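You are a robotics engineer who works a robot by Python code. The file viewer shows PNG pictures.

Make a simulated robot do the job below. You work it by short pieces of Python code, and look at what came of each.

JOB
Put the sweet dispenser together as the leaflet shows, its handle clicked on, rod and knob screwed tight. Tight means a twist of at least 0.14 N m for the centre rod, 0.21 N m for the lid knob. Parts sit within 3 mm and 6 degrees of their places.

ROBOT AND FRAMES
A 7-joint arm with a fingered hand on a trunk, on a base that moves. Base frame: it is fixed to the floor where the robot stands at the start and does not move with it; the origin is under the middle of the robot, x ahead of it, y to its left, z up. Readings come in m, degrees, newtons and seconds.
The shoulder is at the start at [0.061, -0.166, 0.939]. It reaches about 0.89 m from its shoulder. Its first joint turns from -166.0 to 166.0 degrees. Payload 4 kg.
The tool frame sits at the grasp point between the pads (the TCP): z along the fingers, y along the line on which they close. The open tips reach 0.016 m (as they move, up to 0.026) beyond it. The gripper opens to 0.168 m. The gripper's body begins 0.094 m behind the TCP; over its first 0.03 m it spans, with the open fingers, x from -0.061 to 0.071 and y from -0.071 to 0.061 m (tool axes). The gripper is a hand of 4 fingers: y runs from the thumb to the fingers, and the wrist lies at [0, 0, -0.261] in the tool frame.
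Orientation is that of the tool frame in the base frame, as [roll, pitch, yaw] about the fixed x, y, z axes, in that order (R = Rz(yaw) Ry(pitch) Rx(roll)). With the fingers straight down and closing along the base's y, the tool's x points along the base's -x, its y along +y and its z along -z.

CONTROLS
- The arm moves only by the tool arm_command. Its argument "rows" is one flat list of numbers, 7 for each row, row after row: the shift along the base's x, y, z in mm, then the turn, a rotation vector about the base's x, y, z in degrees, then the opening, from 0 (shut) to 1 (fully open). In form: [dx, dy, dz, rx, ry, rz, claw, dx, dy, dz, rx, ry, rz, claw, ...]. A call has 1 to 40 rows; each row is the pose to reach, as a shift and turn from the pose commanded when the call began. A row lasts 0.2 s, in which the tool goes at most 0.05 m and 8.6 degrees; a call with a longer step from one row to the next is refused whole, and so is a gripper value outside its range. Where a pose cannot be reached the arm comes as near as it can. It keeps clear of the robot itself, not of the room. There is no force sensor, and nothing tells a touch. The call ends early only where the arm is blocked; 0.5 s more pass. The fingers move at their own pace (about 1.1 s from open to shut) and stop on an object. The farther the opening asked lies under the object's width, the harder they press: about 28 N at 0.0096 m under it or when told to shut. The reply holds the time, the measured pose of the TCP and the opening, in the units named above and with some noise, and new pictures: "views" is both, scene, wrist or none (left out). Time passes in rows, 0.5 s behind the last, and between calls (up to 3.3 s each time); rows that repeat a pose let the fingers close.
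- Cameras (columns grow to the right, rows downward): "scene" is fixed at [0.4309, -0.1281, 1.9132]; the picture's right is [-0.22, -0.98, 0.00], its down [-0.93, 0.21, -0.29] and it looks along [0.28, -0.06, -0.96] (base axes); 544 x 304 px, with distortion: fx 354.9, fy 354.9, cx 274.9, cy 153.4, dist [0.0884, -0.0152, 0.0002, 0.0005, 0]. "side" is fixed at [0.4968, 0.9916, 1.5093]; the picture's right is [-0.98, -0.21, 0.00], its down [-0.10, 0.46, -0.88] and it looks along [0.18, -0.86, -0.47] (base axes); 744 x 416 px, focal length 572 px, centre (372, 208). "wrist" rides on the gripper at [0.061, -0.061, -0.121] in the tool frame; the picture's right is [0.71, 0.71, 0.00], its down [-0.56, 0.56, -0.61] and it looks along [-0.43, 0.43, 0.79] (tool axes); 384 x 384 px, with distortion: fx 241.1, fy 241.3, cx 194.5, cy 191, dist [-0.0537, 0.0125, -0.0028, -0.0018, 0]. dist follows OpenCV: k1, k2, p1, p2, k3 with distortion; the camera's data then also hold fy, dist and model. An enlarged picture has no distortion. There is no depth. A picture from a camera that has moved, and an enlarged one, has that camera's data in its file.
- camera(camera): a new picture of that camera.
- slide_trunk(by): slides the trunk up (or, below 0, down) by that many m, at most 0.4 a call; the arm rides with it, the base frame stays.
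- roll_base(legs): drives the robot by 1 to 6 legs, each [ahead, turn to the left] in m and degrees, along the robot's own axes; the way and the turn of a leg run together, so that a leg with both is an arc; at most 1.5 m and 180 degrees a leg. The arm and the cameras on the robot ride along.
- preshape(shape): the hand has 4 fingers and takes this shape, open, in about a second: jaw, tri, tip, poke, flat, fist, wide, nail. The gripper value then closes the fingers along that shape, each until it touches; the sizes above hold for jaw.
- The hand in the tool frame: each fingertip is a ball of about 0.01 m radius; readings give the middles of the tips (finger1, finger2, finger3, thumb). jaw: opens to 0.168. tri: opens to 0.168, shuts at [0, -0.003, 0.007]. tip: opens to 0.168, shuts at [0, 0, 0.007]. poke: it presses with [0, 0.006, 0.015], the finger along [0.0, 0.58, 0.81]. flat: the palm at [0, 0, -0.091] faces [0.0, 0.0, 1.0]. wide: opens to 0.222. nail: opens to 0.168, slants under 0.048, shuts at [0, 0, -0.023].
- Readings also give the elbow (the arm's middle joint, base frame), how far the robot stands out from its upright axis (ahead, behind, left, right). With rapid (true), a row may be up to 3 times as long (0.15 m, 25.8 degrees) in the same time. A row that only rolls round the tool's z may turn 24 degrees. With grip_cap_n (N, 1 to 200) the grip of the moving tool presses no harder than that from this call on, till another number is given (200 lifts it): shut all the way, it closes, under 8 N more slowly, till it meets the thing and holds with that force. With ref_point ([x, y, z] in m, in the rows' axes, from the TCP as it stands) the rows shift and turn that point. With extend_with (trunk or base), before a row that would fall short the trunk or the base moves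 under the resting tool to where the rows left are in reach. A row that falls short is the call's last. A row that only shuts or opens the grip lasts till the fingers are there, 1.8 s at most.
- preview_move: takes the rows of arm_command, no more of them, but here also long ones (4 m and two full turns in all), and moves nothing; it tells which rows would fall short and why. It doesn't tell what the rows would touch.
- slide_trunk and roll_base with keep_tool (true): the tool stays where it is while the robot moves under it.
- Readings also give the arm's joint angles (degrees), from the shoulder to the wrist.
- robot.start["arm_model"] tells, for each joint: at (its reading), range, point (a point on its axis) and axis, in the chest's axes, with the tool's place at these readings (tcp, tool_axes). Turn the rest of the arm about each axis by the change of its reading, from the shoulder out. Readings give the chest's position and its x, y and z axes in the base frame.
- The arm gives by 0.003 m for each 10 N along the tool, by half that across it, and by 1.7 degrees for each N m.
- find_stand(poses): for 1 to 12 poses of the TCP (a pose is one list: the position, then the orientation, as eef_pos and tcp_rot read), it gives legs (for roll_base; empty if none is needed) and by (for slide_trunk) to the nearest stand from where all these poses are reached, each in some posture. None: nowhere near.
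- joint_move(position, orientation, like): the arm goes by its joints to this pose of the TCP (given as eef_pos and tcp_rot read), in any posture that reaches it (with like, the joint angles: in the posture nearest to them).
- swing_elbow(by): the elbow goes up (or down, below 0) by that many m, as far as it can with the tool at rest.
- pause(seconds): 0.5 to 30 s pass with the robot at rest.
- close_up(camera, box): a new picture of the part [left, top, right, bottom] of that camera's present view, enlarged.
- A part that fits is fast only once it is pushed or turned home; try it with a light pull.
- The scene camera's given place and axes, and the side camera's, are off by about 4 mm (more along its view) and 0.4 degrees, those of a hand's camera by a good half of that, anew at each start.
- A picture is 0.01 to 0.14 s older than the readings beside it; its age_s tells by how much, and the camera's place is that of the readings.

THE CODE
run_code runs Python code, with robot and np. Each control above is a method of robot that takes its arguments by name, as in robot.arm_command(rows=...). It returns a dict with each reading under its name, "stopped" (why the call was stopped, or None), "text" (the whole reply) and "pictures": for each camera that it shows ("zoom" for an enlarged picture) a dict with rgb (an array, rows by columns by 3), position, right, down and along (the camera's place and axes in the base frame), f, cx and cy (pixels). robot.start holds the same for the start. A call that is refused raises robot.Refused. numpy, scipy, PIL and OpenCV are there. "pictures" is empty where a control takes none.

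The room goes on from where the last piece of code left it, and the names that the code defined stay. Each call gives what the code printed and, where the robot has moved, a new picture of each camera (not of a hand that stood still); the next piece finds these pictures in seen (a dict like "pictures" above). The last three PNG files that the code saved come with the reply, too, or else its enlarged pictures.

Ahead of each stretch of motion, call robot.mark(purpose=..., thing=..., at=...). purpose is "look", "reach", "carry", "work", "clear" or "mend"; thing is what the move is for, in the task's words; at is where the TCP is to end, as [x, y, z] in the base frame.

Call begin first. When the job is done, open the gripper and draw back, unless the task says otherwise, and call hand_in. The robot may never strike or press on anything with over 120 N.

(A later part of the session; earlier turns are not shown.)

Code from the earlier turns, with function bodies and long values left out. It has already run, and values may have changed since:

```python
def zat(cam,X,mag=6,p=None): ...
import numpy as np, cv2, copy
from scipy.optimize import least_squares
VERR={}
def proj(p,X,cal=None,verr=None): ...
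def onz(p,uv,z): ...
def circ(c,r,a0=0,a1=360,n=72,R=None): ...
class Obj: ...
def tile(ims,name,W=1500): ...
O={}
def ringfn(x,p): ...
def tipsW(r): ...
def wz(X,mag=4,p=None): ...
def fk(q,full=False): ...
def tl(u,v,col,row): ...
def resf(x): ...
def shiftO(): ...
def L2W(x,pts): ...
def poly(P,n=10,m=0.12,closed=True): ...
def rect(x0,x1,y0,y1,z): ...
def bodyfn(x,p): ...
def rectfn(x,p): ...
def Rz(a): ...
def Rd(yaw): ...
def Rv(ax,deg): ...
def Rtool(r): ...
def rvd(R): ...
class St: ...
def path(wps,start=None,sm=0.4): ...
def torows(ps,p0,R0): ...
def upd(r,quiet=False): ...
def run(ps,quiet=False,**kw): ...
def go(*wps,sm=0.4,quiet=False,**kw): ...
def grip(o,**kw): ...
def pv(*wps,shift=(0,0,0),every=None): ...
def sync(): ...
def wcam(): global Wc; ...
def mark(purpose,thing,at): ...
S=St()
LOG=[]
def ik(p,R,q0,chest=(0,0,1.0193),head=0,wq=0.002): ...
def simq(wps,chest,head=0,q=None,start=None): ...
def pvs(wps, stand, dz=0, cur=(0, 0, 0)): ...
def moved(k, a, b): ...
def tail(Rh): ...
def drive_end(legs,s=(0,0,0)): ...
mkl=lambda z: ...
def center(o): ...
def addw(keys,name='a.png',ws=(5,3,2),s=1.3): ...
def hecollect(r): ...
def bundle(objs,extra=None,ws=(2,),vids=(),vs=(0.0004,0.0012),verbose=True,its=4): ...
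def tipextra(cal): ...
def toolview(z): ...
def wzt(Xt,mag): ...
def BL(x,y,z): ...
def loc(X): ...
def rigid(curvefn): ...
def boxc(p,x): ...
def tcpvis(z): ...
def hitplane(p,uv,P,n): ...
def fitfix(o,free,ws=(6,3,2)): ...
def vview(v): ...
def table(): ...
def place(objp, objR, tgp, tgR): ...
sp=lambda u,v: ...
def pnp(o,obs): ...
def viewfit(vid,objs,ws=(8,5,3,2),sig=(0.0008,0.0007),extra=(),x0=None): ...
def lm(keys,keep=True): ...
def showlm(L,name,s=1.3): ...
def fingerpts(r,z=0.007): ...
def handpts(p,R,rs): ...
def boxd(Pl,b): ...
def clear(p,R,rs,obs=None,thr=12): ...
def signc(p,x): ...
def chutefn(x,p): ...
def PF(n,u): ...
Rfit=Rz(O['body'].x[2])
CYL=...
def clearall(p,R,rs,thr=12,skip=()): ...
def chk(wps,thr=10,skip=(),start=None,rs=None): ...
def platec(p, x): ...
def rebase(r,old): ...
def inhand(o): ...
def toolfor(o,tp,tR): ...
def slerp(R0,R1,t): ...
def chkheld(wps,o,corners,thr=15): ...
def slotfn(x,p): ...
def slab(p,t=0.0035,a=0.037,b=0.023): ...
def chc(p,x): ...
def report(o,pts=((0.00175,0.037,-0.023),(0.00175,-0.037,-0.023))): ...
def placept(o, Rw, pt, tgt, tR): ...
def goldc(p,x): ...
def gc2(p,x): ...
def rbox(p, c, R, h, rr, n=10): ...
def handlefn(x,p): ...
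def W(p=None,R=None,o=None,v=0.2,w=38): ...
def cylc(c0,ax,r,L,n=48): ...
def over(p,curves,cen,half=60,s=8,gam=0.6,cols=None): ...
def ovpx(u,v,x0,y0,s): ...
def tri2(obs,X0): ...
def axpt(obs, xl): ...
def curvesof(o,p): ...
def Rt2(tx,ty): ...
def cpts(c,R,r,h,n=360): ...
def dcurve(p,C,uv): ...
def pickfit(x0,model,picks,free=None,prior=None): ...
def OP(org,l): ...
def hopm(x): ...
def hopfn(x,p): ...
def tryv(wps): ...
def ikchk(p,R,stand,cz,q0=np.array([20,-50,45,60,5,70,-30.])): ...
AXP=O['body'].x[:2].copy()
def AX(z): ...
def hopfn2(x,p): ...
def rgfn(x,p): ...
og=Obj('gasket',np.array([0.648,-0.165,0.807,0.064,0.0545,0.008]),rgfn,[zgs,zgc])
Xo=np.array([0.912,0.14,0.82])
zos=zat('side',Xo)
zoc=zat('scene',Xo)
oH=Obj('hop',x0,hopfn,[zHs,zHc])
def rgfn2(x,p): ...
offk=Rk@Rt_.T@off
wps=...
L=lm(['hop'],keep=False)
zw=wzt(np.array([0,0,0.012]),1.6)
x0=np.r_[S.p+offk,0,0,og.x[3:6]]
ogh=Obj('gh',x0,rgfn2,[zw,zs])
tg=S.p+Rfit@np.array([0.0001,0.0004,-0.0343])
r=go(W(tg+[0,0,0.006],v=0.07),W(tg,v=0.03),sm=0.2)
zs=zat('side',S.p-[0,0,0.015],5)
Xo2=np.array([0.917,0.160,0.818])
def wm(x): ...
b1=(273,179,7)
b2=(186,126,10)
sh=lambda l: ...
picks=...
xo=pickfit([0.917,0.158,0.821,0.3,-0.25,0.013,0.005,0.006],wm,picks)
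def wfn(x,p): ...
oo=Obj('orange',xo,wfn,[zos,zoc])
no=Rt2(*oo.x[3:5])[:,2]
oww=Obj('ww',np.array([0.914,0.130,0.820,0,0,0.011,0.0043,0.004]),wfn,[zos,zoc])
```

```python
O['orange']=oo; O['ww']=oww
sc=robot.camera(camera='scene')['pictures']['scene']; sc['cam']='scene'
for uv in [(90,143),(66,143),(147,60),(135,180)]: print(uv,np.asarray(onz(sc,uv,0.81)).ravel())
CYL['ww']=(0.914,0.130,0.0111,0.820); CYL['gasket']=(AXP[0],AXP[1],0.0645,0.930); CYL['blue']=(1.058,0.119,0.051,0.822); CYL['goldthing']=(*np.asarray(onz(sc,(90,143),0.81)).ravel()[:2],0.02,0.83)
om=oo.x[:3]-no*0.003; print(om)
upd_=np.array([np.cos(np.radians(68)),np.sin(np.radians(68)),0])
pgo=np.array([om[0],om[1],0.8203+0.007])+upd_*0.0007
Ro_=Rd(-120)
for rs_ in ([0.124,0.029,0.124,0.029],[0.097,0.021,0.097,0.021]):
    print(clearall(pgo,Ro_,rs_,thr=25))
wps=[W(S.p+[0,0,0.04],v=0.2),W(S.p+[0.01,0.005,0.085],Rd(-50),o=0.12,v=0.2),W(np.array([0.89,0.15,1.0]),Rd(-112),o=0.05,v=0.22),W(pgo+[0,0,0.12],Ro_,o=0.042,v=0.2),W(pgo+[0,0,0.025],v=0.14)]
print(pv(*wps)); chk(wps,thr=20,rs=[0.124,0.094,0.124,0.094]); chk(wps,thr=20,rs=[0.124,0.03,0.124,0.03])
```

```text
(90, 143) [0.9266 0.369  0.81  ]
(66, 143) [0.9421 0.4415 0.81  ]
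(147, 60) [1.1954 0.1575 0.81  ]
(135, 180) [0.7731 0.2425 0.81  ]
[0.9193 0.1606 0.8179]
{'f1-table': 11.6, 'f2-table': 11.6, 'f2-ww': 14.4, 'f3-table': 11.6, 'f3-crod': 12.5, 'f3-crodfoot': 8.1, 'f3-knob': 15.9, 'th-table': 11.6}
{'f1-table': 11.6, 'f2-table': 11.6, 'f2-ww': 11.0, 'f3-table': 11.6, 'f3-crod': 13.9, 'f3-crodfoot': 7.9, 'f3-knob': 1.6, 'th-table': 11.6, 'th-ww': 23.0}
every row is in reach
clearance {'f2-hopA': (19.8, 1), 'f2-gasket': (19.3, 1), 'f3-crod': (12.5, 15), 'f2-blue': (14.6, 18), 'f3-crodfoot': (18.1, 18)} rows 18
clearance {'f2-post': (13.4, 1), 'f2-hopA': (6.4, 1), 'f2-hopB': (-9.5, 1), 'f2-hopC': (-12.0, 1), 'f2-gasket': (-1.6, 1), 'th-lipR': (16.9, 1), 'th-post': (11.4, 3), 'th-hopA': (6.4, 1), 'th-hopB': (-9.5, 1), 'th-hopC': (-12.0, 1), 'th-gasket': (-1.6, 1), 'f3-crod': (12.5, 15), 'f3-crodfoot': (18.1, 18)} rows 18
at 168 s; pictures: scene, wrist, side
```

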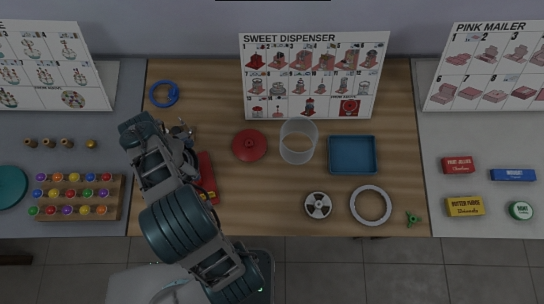

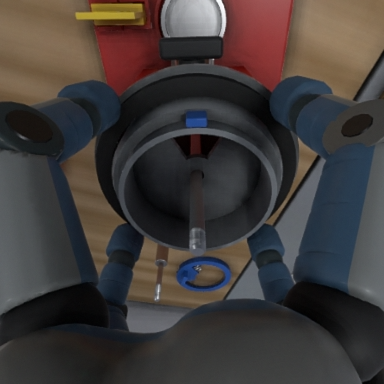

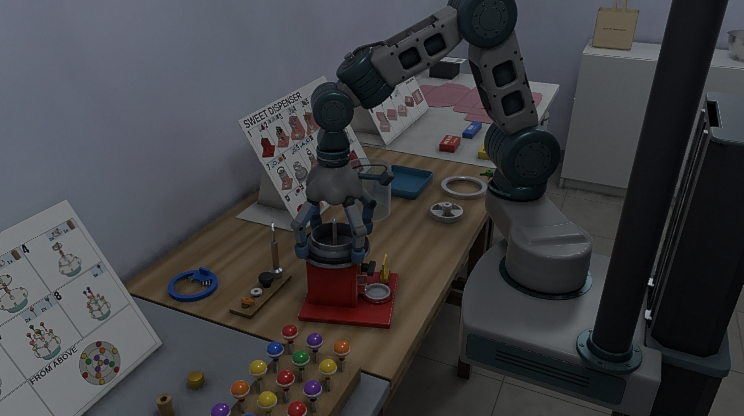

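```python
P_,rad=handpts(pgo,Ro_,[0.097,0.021,0.097,0.021])[2]
print(np.round(((np.array(P_)-pgo)@Ro_)*1000),rad)
Xk=np.array([0.906,0.098,0.83])
zks=zat('side',Xk); 
tile([over(zks,[],Xk,70,6),over(zoc,[],Xk,60,7)],'ov2.png',W=2000)
print([ (i,k) for i,k in enumerate(LOG[-1].keys())] if isinstance(LOG[-1],dict) else type(LOG[-1]))
```

```text
[[-45.   0. -95.]
 [-48.   0. -89.]
 [-51.   0. -84.]
 [-54.  -0. -78.]
 [-57.  -0. -73.]
 [-60.  -0. -67.]
 [-63.  -0. -62.]
 [-65.   0. -56.]
 [-68.   0. -51.]
 [-71.   0. -45.]
 [-74.  -0. -39.]
 [-77.   0. -33.]
 [-80.   0. -28.]
 [-83.  -0. -22.]
 [-86.   0. -16.]
 [-88.  -0. -10.]
 [-91.   0.  -5.]
 [-94.  -0.   1.]
 [-97.  -0.   7.]] [0.012  0.012  0.012  0.012  0.012  0.012  0.012  0.012  0.012  0.012  0.012  0.012  0.012  0.012  0.012  0.012  0.012  0.0105 0.0095]
crop origin 300 130 scale 6
crop origin 278 96 scale 7
<class 'tuple'>
at 168 s; pictures: ov2.png
```

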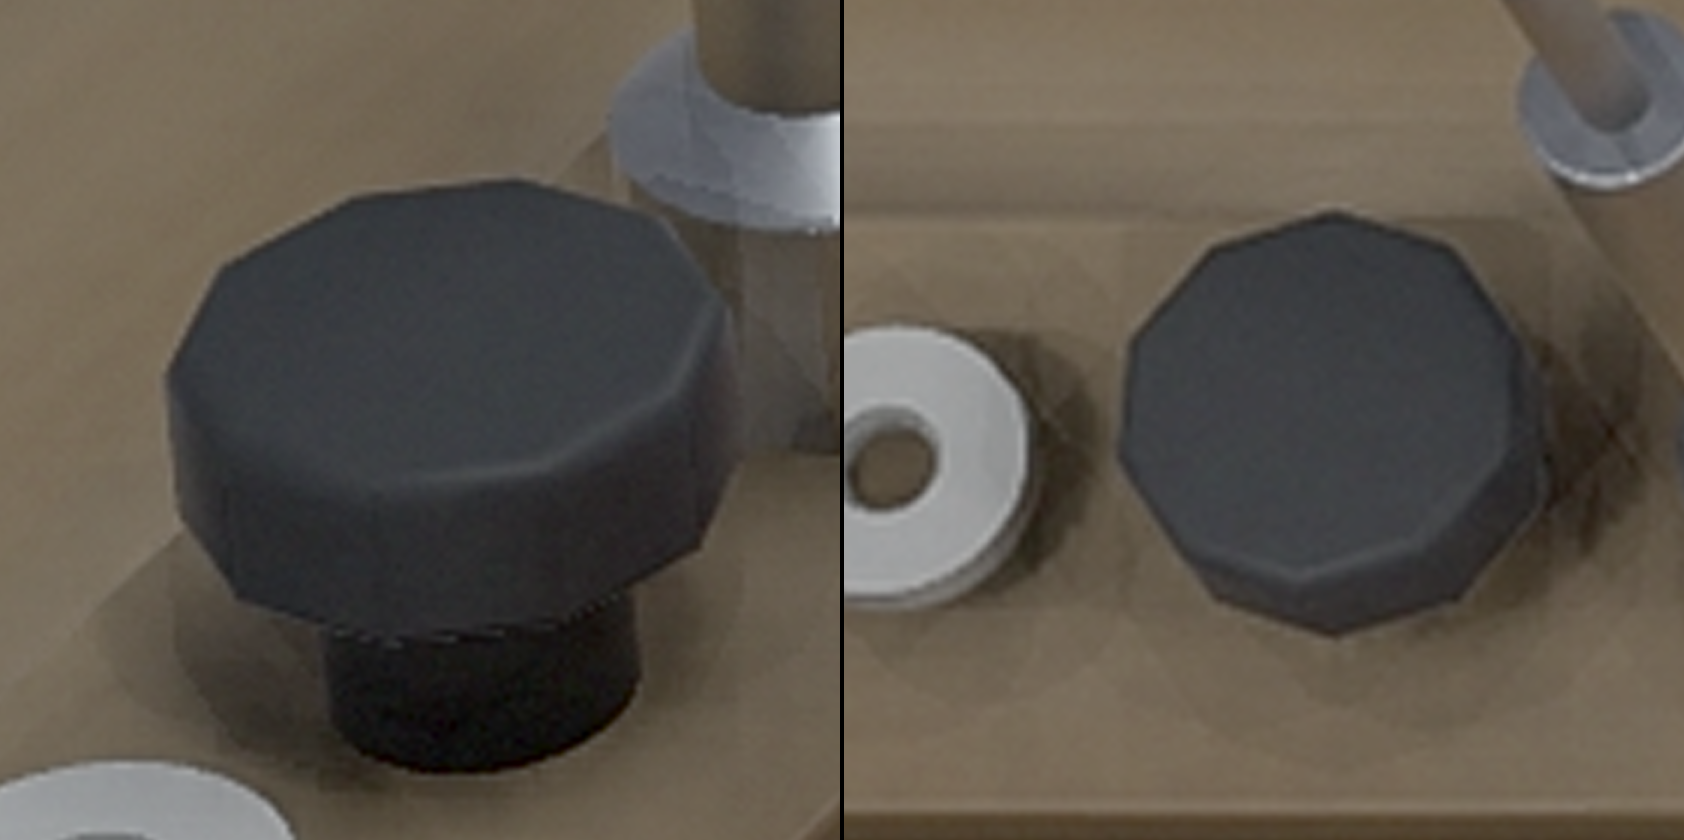

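```python
c1=(300,130,6); c2=(278,96,7)
def kv(x,k,low=False):
    a=x[4]+np.radians(36*k); return np.array([x[0]+x[3]*np.cos(a),x[1]+x[3]*np.sin(a),x[2]-(x[5] if low else 0)])
obs_=[(zoc,0,ovpx(1335-844,211,*c2)),(zoc,0,ovpx(1450-844,245,*c2)),(zoc,0,ovpx(1119-844,440,*c2)),(zoc,0,ovpx(1131-844,340,*c2)),(zoc,0,ovpx(1210-844,247,*c2)),(zoc,1,ovpx(1336-844,637,*c2)),(zoc,1,ovpx(1458-844,600,*c2)),(zoc,1,ovpx(1218-844,601,*c2))]+\
 [(zks,0,ovpx(u,v,*c1)) for u,v in [(167,380),(220,267),(355,198),(515,179),(655,215),(722,295)]]+[(zks,1,ovpx(u,v,*c1)) for u,v in [(237,595),(700,545)]]
def f_(x):
    out=[]
    for p,low,uv in obs_:
        U=np.asarray(proj(p,np.array([kv(x,k,low) for k in range(10)]))).reshape(-1,2)-np.array(uv)
        out+=list(U[np.argmin((U**2).sum(1))])
    return out
s_=least_squares(f_,[0.906,0.098,0.836,0.017,np.radians(-12.4),0.012],x_scale=0.001); KN=s_.x; print(KN*1000,np.degrees(KN[4]),np.abs(s_.fun).max())
CYL['knob']=(KN[0],KN[1],KN[3],KN[2])
print(clearall(pgo,Ro_,[0.097,0.021,0.097,0.021],thr=25))
```

```text
[ 906.2425   93.5545  833.1166   15.6008 -210.6916    9.9841] -12.071740385334486 2.445429932821412
{'f1-table': 11.6, 'f2-table': 11.6, 'f2-ww': 11.0, 'f3-table': 11.6, 'f3-crod': 13.9, 'f3-crodfoot': 7.9, 'f3-knob': 5.1, 'th-table': 11.6, 'th-ww': 23.0}
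at 168 s; pictures: none, as the robot has not moved
```

```python
mark('clear','gasket',S.p+[0,0,0.08])
r=robot.preshape(shape='tip'); S.o=0.168; upd(r)
wps=[W(S.p+[0,0,0.04],v=0.2),W(S.p+[0.01,0.005,0.088],Rd(-50),o=0.13,v=0.2),W(np.array([0.89,0.15,1.005]),Rd(-112),o=0.05,v=0.22),W(pgo+[0,0,0.13],Ro_,o=0.040,v=0.2),W(pgo+[0,0,0.028],v=0.14)]
mark('reach','orange washer',pgo)
r=go(*wps); hecollect(r)
L=lm(['orange','ww'],keep=False); viewfit(S.n,[],extra=L)
zs=zat('side',pgo,6)
tile([over(L[0][1],curvesof(oo,L[0][1]),oo.x[:3],100,4),over(zs,curvesof(oo,zs),pgo,200,2)],'ov.png',W=1700)
```

```text
t 169.2 stop None tcp [0.7545 0.0881 0.9397] err mm [-2.7 -0.1 -1. ] deg [ 0.14  0.01 -0.1 ] open 0.1663
  q [56.1, -90.2, 14.8, 112.7, -0.3, 52.5, -27.0] chest [0.3102, 0.1328, 1.1015] tips [[121.1, 0.1, -10.1], [-0.4, 91.3, 7.3], [-121.2, -0.4, -10.3], [-0.3, -91.4, 7.2]]
t 173.2 stop None tcp [0.9166 0.1619 0.8558] err mm [-3.   0.7  0.5] deg [-0.09  0.05 -0.2 ] open 0.0395
  q [35.6, -70.0, 47.5, 78.5, 0.1, 54.1, 51.2] chest [0.3101, 0.1317, 1.1031] tips [[124.9, 0.1, -12.9], [0.0, 29.7, 6.2], [-124.1, -0.4, -13.0], [0.4, -29.4, 6.7]]
view 79 [ 0.58 -0.57 -0.38] [0.003 0.004 0.001] inl 166 / 184 vis-cmd [-0.18  0.39 -0.48] [ 0.04 -0.06 -0.19]
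crop origin 83 113 scale 4
crop origin 170 0 scale 2
at 173 s; pictures: scene, wrist, side, ov.png
```

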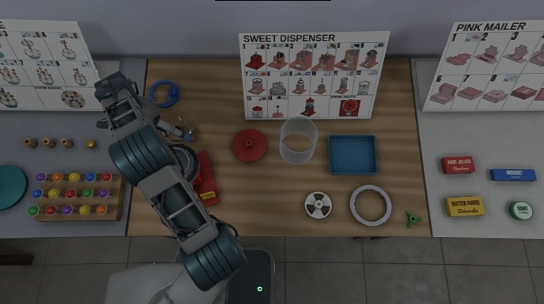

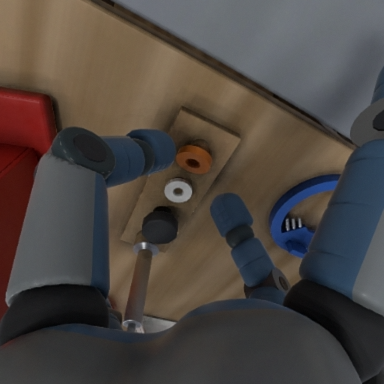

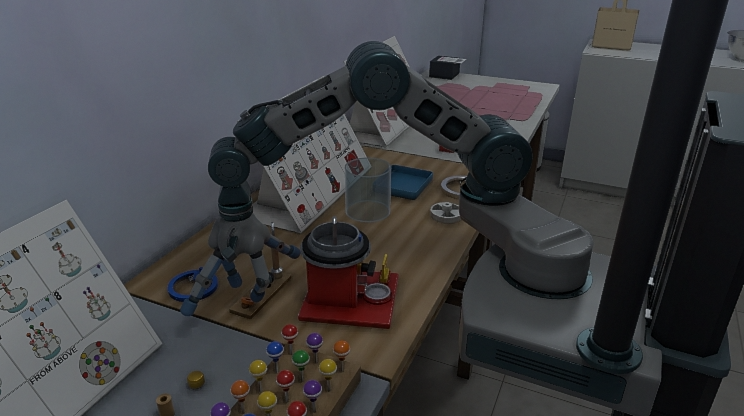

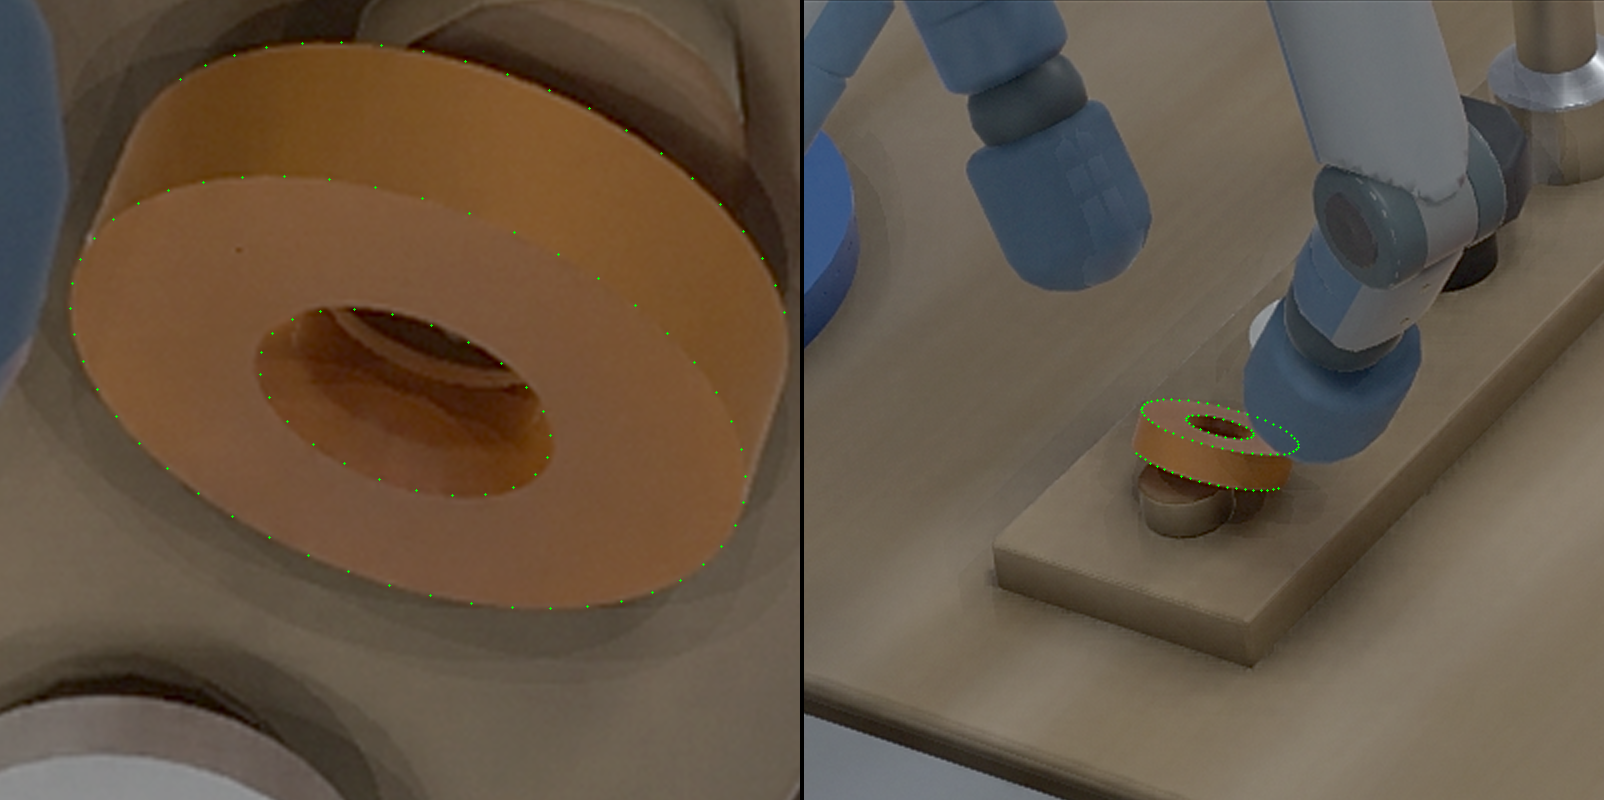

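```python
tg=pgo-np.array([-0.00018,0.00039,-0.0003])
mark('reach','orange washer',tg)
r=go(W(tg,v=0.06)); hecollect(r)
L=lm(['ww','orange'],keep=False); viewfit(S.n,[],extra=L)
zs=zat('side',pgo,6); zw=wzt(np.array([0,0,0.008]),4)
tile([over(zw,[],oo.x[:3],190,2),over(zs,curvesof(oo,zs),pgo,130,3)],'ov.png',W=1700)
```

```text
t 174.6 stop None tcp [0.9165 0.1624 0.8269] err mm [-3.3  1.5 -0.7] deg [ 0.   0.  -0.1] open 0.0396
  q [35.1, -69.6, 50.8, 78.8, 0.1, 50.4, 51.2] chest [0.31, 0.1317, 1.103] tips [[124.9, 0.1, -12.9], [0.0, 29.7, 6.2], [-124.1, -0.4, -13.0], [0.4, -29.4, 6.7]]
view 80 [-0.06  0.03  0.03] [ 0.    -0.001  0.001] inl 28 / 184 vis-cmd [-1.14  0.04 -0.1 ] [-0.04 -0.12 -0.24]
crop origin 1 15 scale 2
crop origin 240 69 scale 3
at 175 s; pictures: scene, wrist, side, ov.png
```

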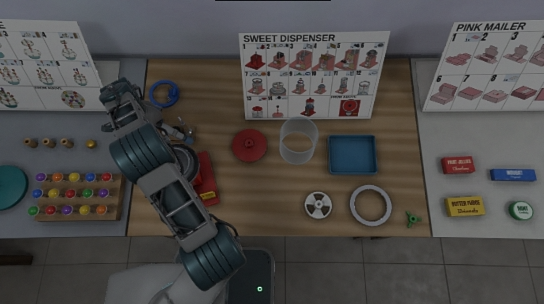

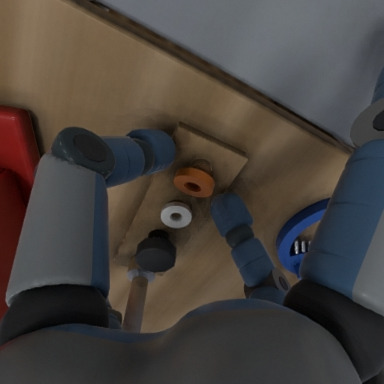

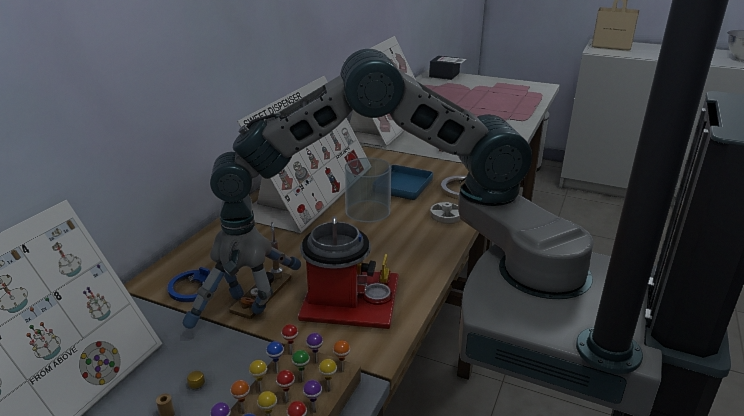

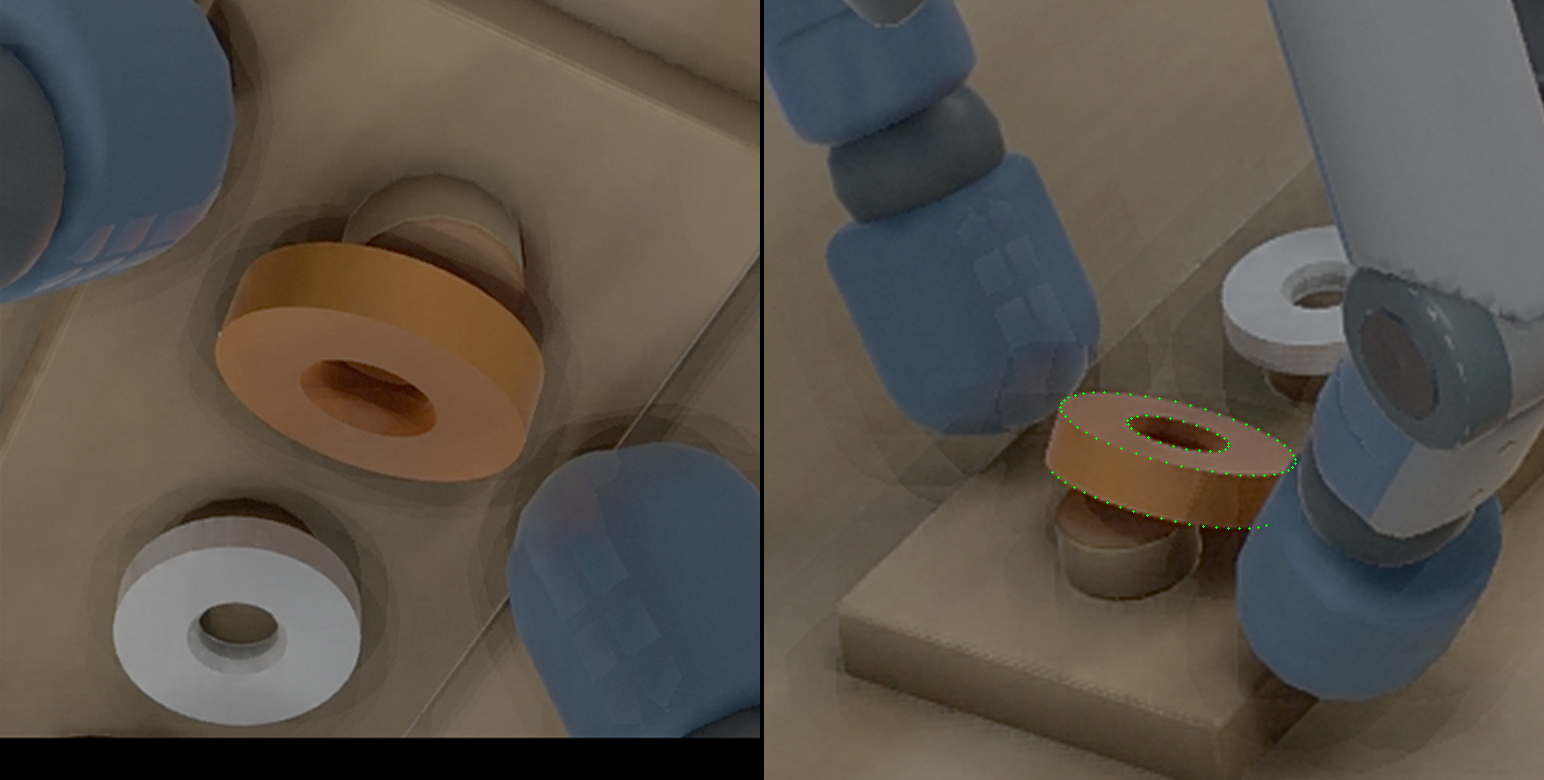

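```python
viewfit(S.n,[],extra=L,ws=(25,15,8,4,2))
pt,Rt_=tcpvis(zw)[:2]
print('washer mid in tool',Rt_.T@(om-pt)*1000, pt)
tile([over(zw,curvesof(oo,zw)+curvesof(oww,zw),oo.x[:3],190,2)],'ov.png',W=1700)
```

```text
view 80 [ 0.99 -1.37  0.31] [ 0.011  0.008 -0.001] inl 159 / 184 vis-cmd [-0.35  1.23 -1.2 ] [-0.03 -0.12 -0.24]
washer mid in tool [-1.3375  0.6471  8.4681] [0.9194 0.1621 0.8264]
crop origin -5 24 scale 2
at 175 s; pictures: ov.png
```

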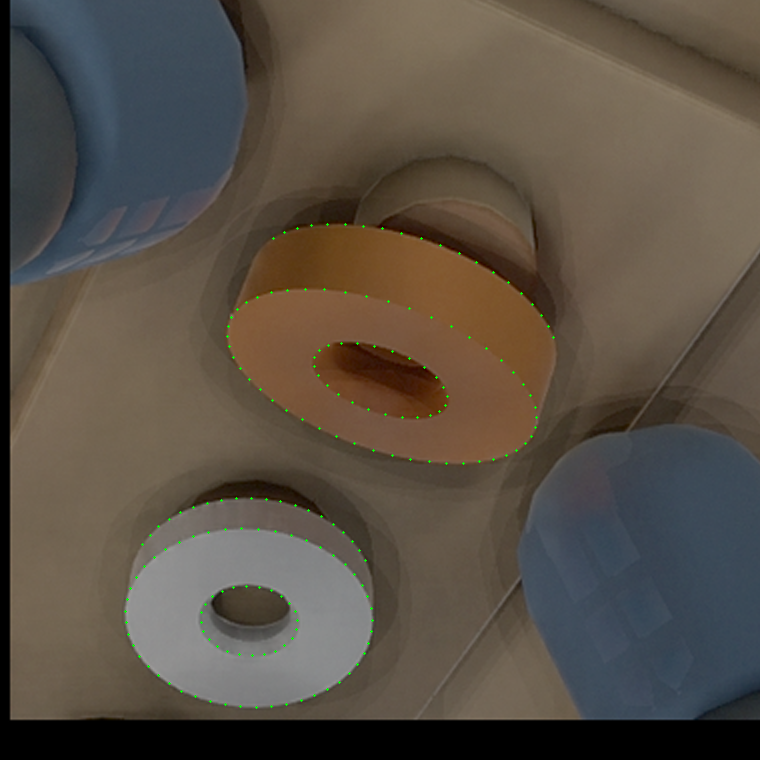

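```python
r=grip(0.014,grip_cap_n=7); hecollect(r)
zs=zat('side',pgo,6); zw=wzt(np.array([0,0,0.008]),4)
tile([over(zw,curvesof(oo,zw),oo.x[:3],190,2),over(zs,curvesof(oo,zs),pgo,130,3)],'ov.png',W=1700)
```

```text
t 175.7 stop None tcp [0.9166 0.1612 0.8256] err mm [-3.2  0.3 -2. ] deg [-0.09  0.05 -0.1 ] open 0.0346
  q [35.2, -69.6, 50.7, 78.9, 0.1, 50.4, 51.1] chest [0.3101, 0.1317, 1.103] tips [[114.0, 0.5, -3.8], [-0.8, 25.6, 6.1], [-115.0, -0.1, -4.6], [-0.4, -25.5, 5.7]]
crop origin -7 18 scale 2
crop origin 240 69 scale 3
at 176 s; pictures: scene, wrist, side, ov.png
```

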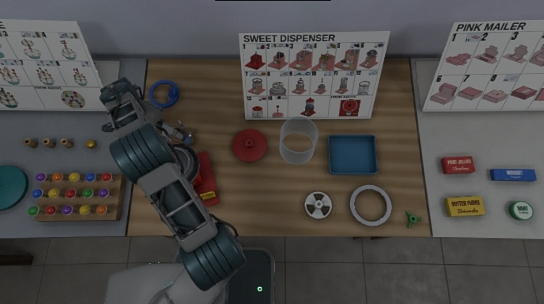

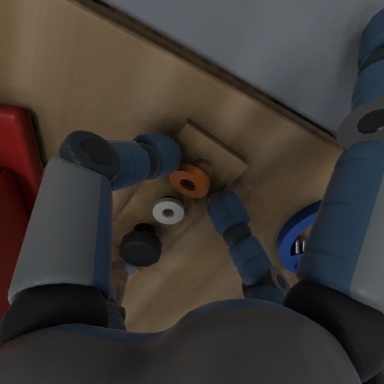

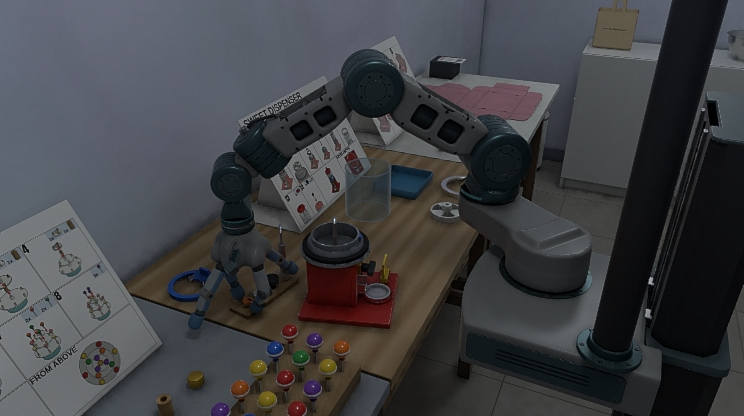

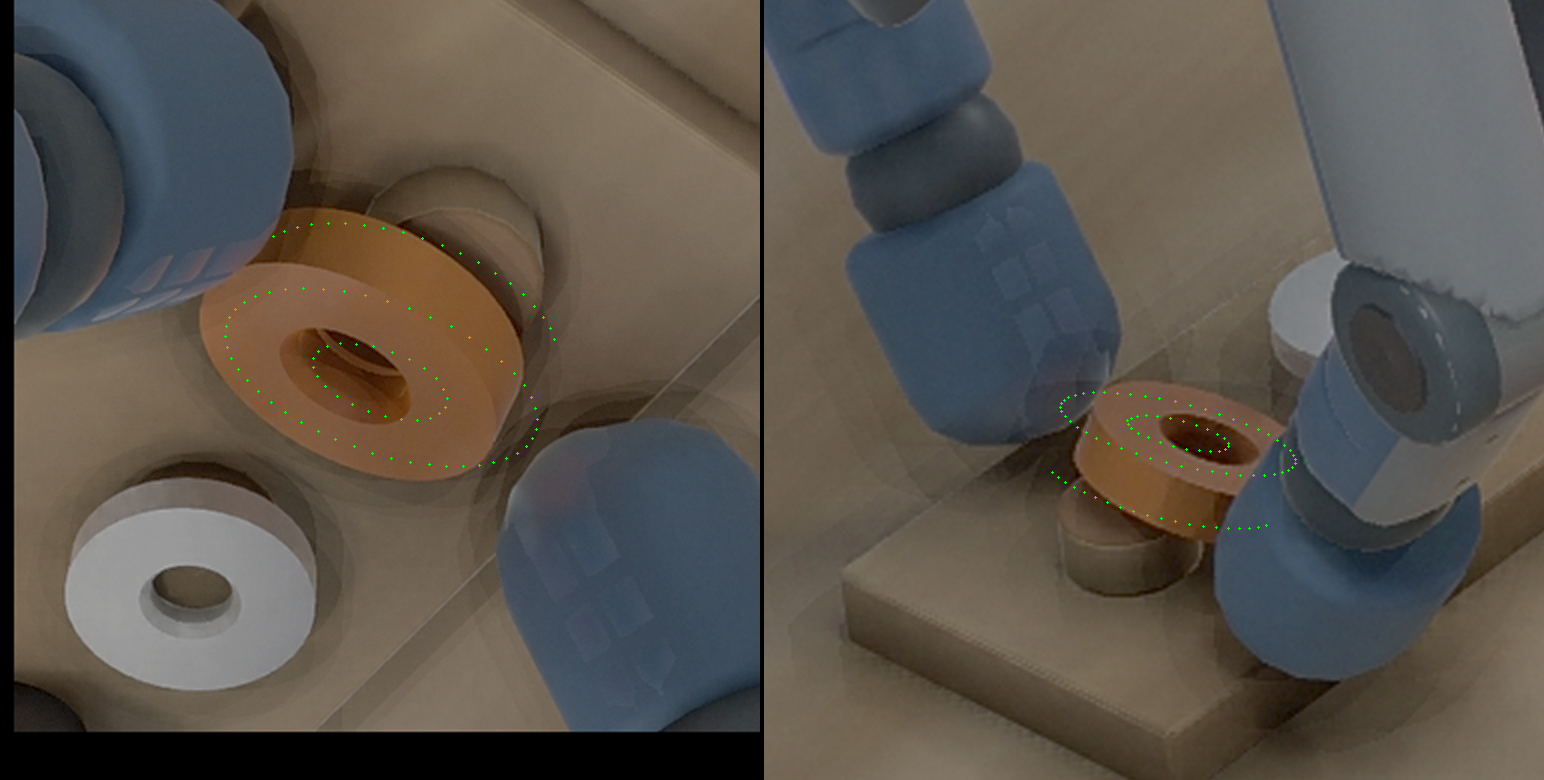

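```python
a=robot.camera(camera='side')['pictures']['side']; c=robot.camera(camera='wrist')['pictures']['wrist']
zs=zat('side',np.array([0.90,0.12,0.86]),3.2); zc=zat('scene',np.array([0.90,0.10,0.84]),5)
g_=lambda im:(255*(im/255.)**0.6).astype(np.uint8)
tile([cv2.resize(g_(zs['rgb']),None,fx=2,fy=2,interpolation=cv2.INTER_CUBIC)],'ov.png',W=1700)
tile([cv2.resize(g_(c['rgb']),None,fx=2,fy=2,interpolation=cv2.INTER_CUBIC),cv2.resize(g_(zc['rgb']),None,fx=1.6,fy=1.6,interpolation=cv2.INTER_CUBIC)],'ov2.png',W=1700)
```

```text
at 176 s; pictures: ov.png, ov2.png
```

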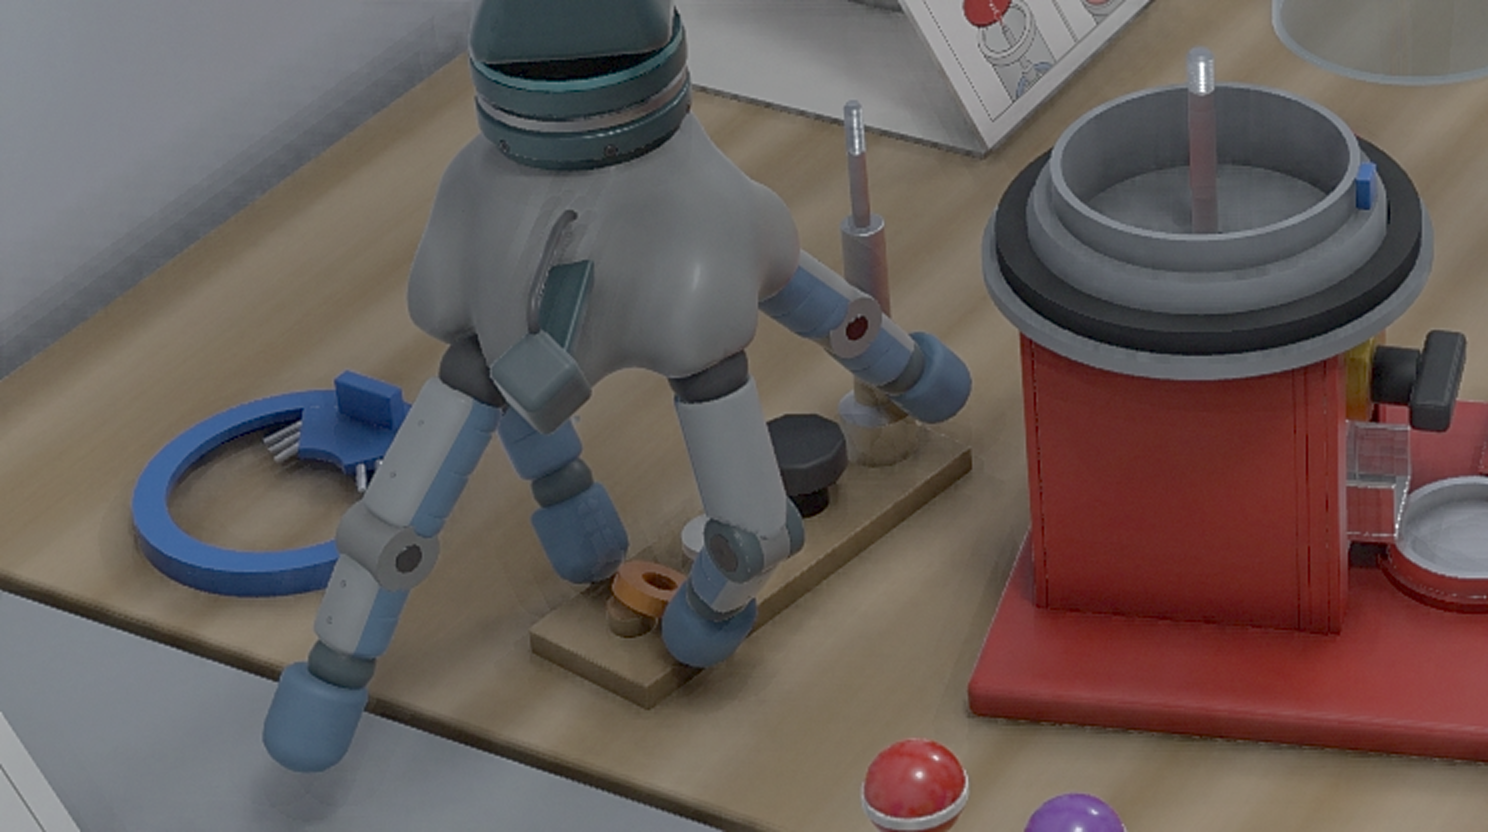

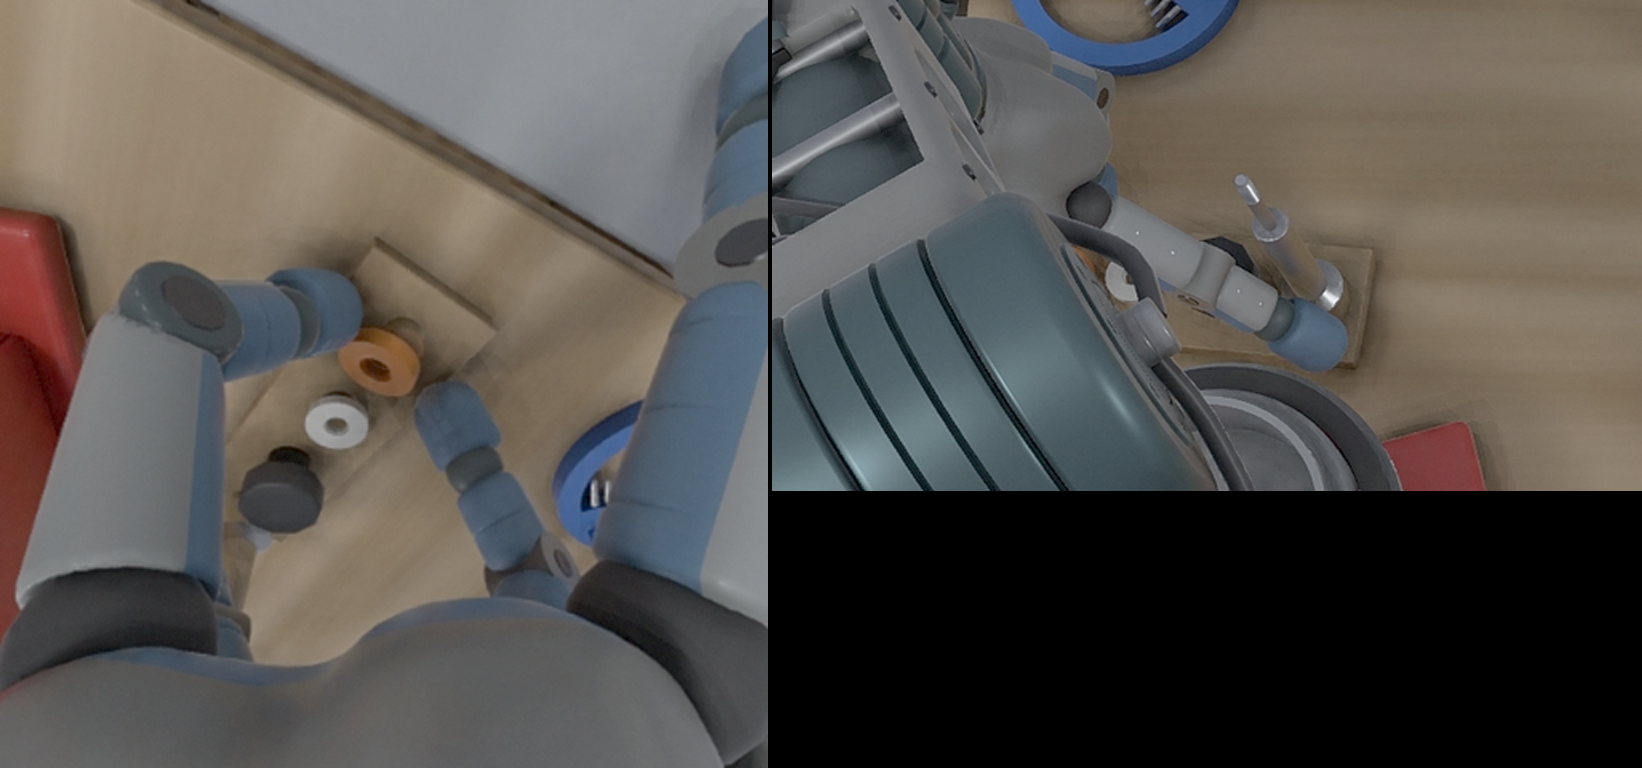

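```python
zs=zat('side',np.array([0.912,0.135,0.82]),6); zs2_=zat('side',np.array([0.888,0.06,0.875]),5); zc=zat('scene',np.array([0.89,0.07,0.86]),6)
Wc=c; 
print(type(Wc), Wc.keys())
zw=wzt(np.array([0,0,0.008]),4) if False else zw
tile([over(zs2_,[],np.array([0.888,0.06,0.875]),200,2),over(zc,[],np.array([0.888,0.06,0.875]),130,3)],'ov.png',W=1700)
tile([over(zw,[],oo.x[:3],190,2),over(zs,[],np.array([0.912,0.135,0.82]),130,3)],'ov2.png',W=1700)
print(zw.keys(), zw.get('vid'), VERR.get(zw.get('vid')))
```

```text
<class 'dict'> dict_keys(['position', 'right', 'down', 'along', 'f', 'cx', 'cy', 'fy', 'dist', 'model', 'age_s', 'rgb'])
crop origin 171 1 scale 2
crop origin 147 28 scale 3
crop origin -7 18 scale 2
crop origin 240 70 scale 3
dict_keys(['position', 'right', 'down', 'along', 'f', 'cx', 'cy', 'age_s', 'rgb', 'cam', 'vid', '_R']) 81 None
at 176 s; pictures: ov.png, ov2.png
```

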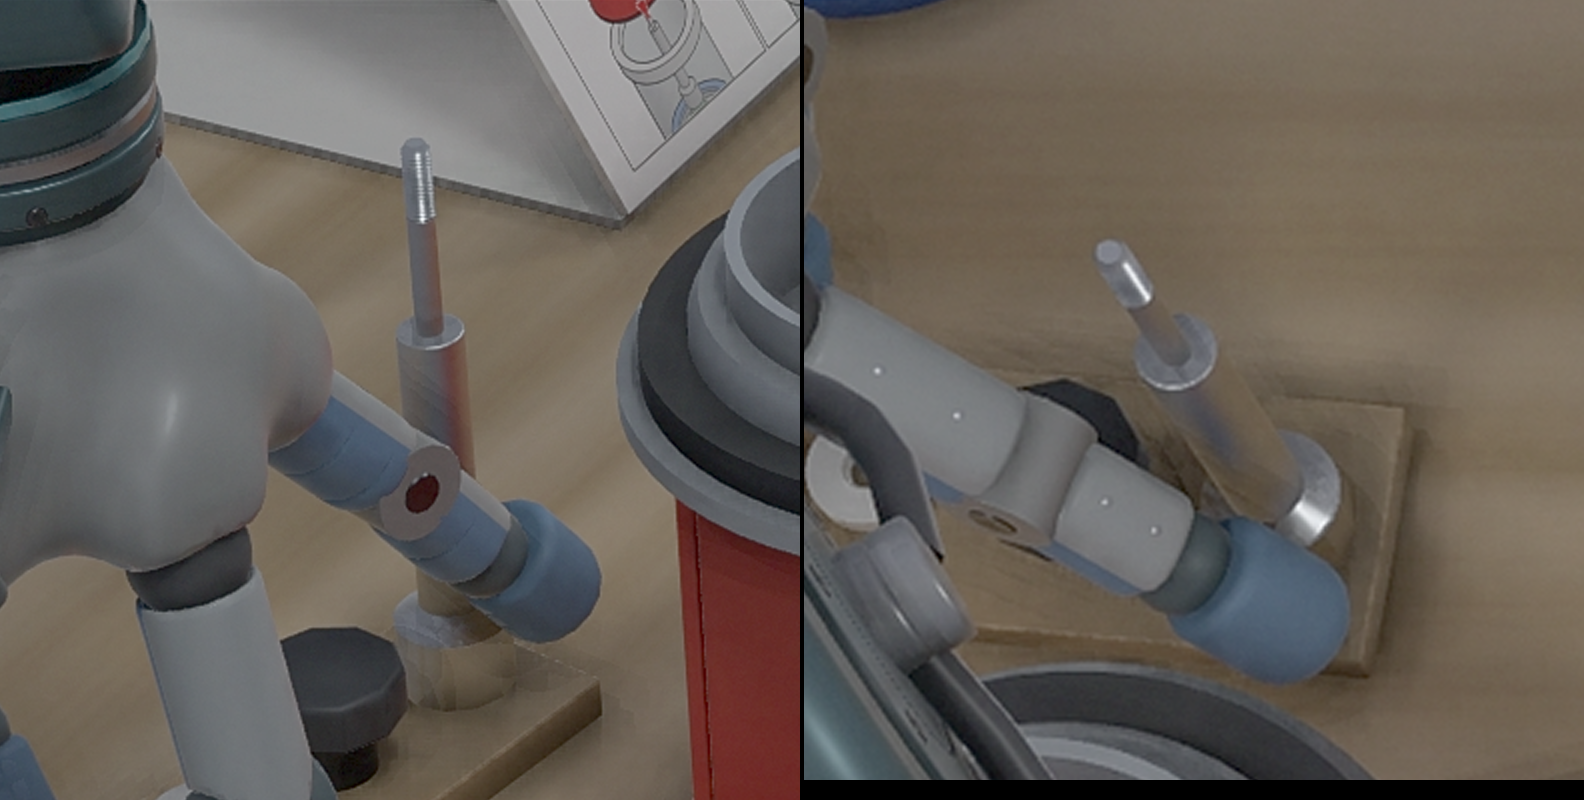

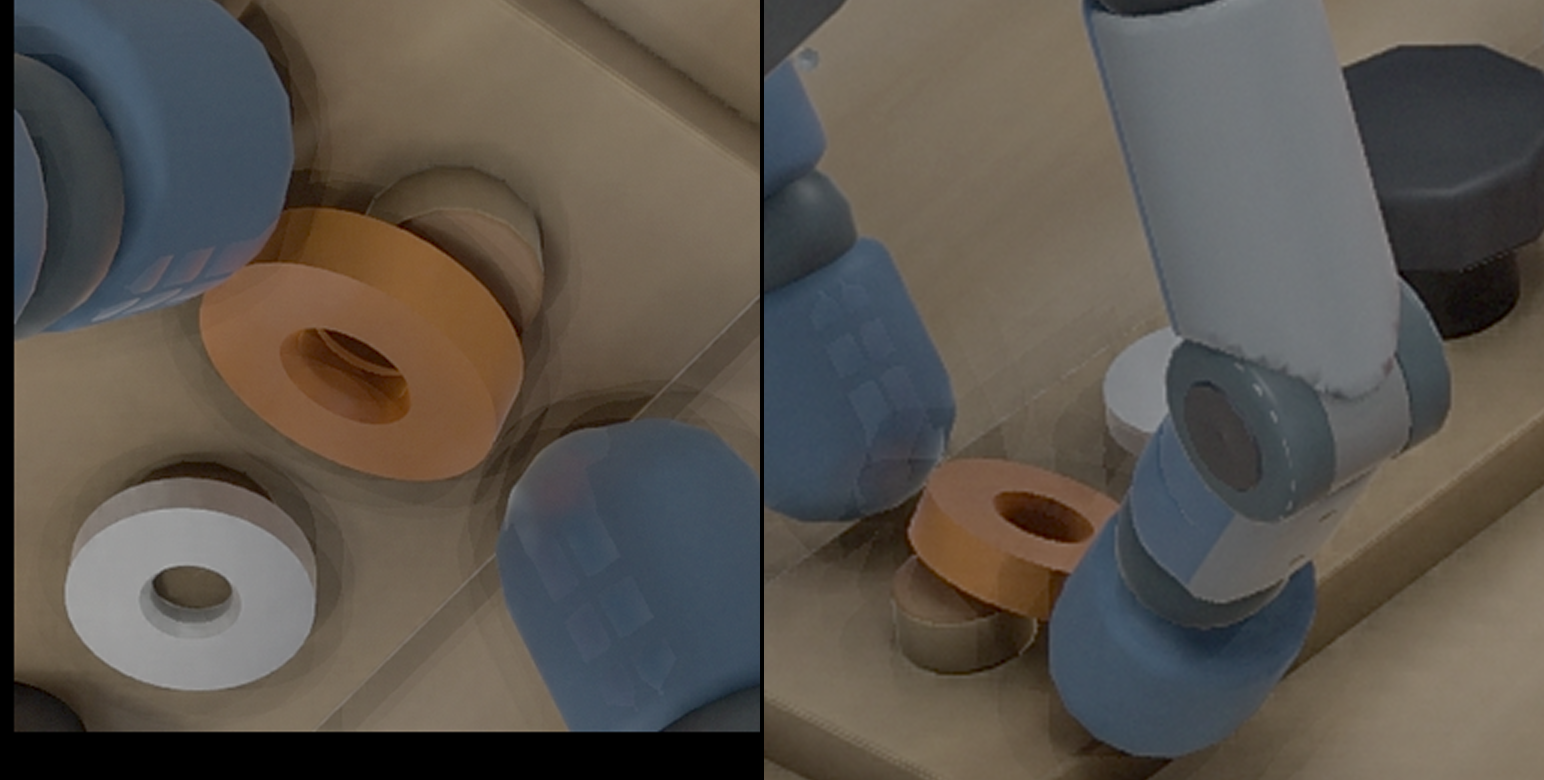

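```python
hecollect(r)
Xt,e=tri2([(zs2_,ovpx(416,145,171,1,2)),(zc,ovpx(306,252,147,28,3))],np.array([0.888,0.06,0.939])); print('rod top',Xt,e)
Xs,e=tri2([(zs2_,ovpx(431,331,171,1,2)),(zc,ovpx(372,350,147,28,3))],np.array([0.888,0.06,0.9])); print('rod shoulder',Xs,e)
d1=(-7,18,2); d2=(240,70,3)
s2=lambda l:[(u-764,v) for u,v in l]
pk=[(zw,'o',OP(d1,[(200,315),(290,262),(400,305),(485,400),(480,463),(420,481),(320,448),(235,385)])),(zw,'i',OP(d1,[(280,352),(315,327),(380,352),(410,405),(380,424),(320,402)])),(zw,'b',OP(d1,[(325,208),(420,240),(500,310)]))]
xo2=pickfit(oo.x,wm,pk,free=[0,1,2,3,4])
oo2=Obj('orange',xo2,wfn,[zw]); fitfix(oo2,[0,1,2,3,4],ws=(4,2))
ww2=Obj('ww',oww.x+np.r_[-0.004,0.001,np.zeros(6)],wfn,[zw]); fitfix(ww2,[0,1,2],ws=(20,10,4,2))
pt,Rt_=tcpvis(zw)[:2]; n2=Rt2(*oo2.x[3:5])[:,2]
print('tilt',np.degrees(np.arccos(n2[2])),'towards',np.degrees(np.arctan2(n2[1],n2[0])))
print('mid in tool',Rt_.T@(oo2.x[:3]-n2*0.003-pt)*1000,'ww in tool',Rt_.T@(ww2.x[:3]-pt)*1000, pt)
print('rod in tool',Rt_.T@(Xs-np.array([0.9194,0.1621,0.8264]))*1000)
tile([over(zw,curvesof(oo2,zw)+curvesof(ww2,zw),oo.x[:3],190,2)],'ov.png',W=1700)
```

```text
rod top [0.8834 0.0581 0.9369] [-6.5202 -3.0807  2.5962  8.377 ]
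rod shoulder [0.8835 0.0581 0.893 ] [-6.3551 -2.9074  2.5258  8.3117]
rms px 0.77 max 1.69
orange [ 0.9162  0.1581  0.8193  0.3777 -0.3244  0.013   0.0056  0.0061] ['wrist 0.13px 81/92']
ww [ 0.9088  0.1301  0.8187 -0.0029 -0.0021  0.011   0.0043  0.004 ] ['wrist 0.17px 81/92']
tilt 28.526090366013293 towards -130.65473915823458
mid in tool [-2.7275 -1.9799  9.0055] ww in tool [-32.0878   5.3735   6.9565] [0.9202 0.1606 0.8256]
rod in tool [-107.9169   21.0473  -66.7004]
crop origin -7 18 scale 2
at 176 s; pictures: ov.png
```

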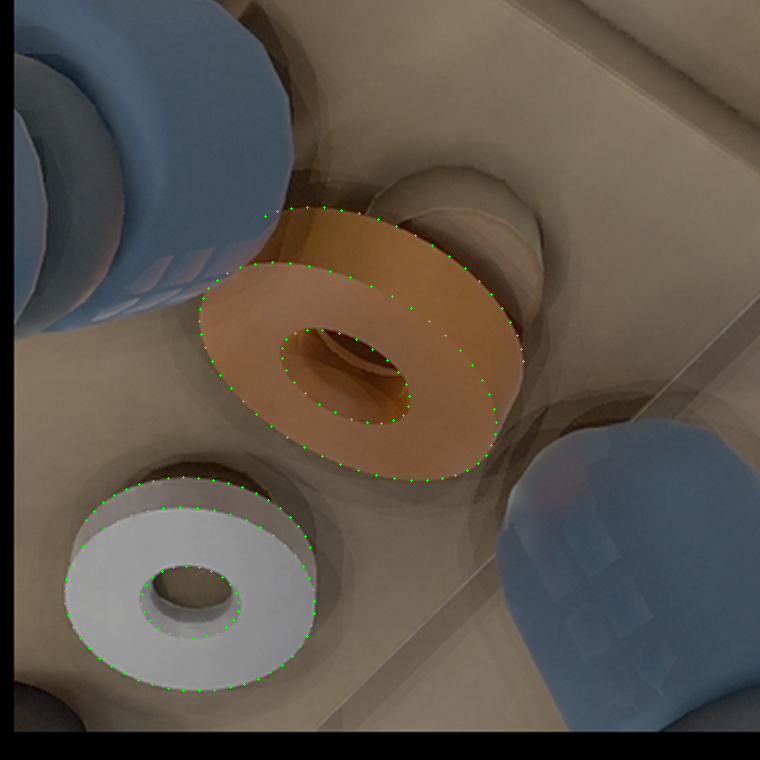

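```python
print(zs2_['age_s'],zc['age_s'],zw['age_s'])
zs3=zat('side',np.array([0.888,0.06,0.875]),5); zc3=zat('scene',np.array([0.89,0.07,0.86]),6)
print(zs3['age_s'],zc3['age_s'])
print(np.abs(zs3['rgb'].astype(int)-zs2_['rgb']).mean(),np.abs(zc3['rgb'].astype(int)-zc['rgb']).mean())
tile([over(zs3,[],np.array([0.888,0.06,0.875]),200,2),over(zc3,[],np.array([0.888,0.06,0.875]),130,3)],'ov.png',W=1700)
```

```text
0.045 0.101 0.025
0.045 0.101
0.8502658016266887 0.9060184741649102
crop origin 171 1 scale 2
crop origin 147 28 scale 3
at 176 s; pictures: ov.png
```

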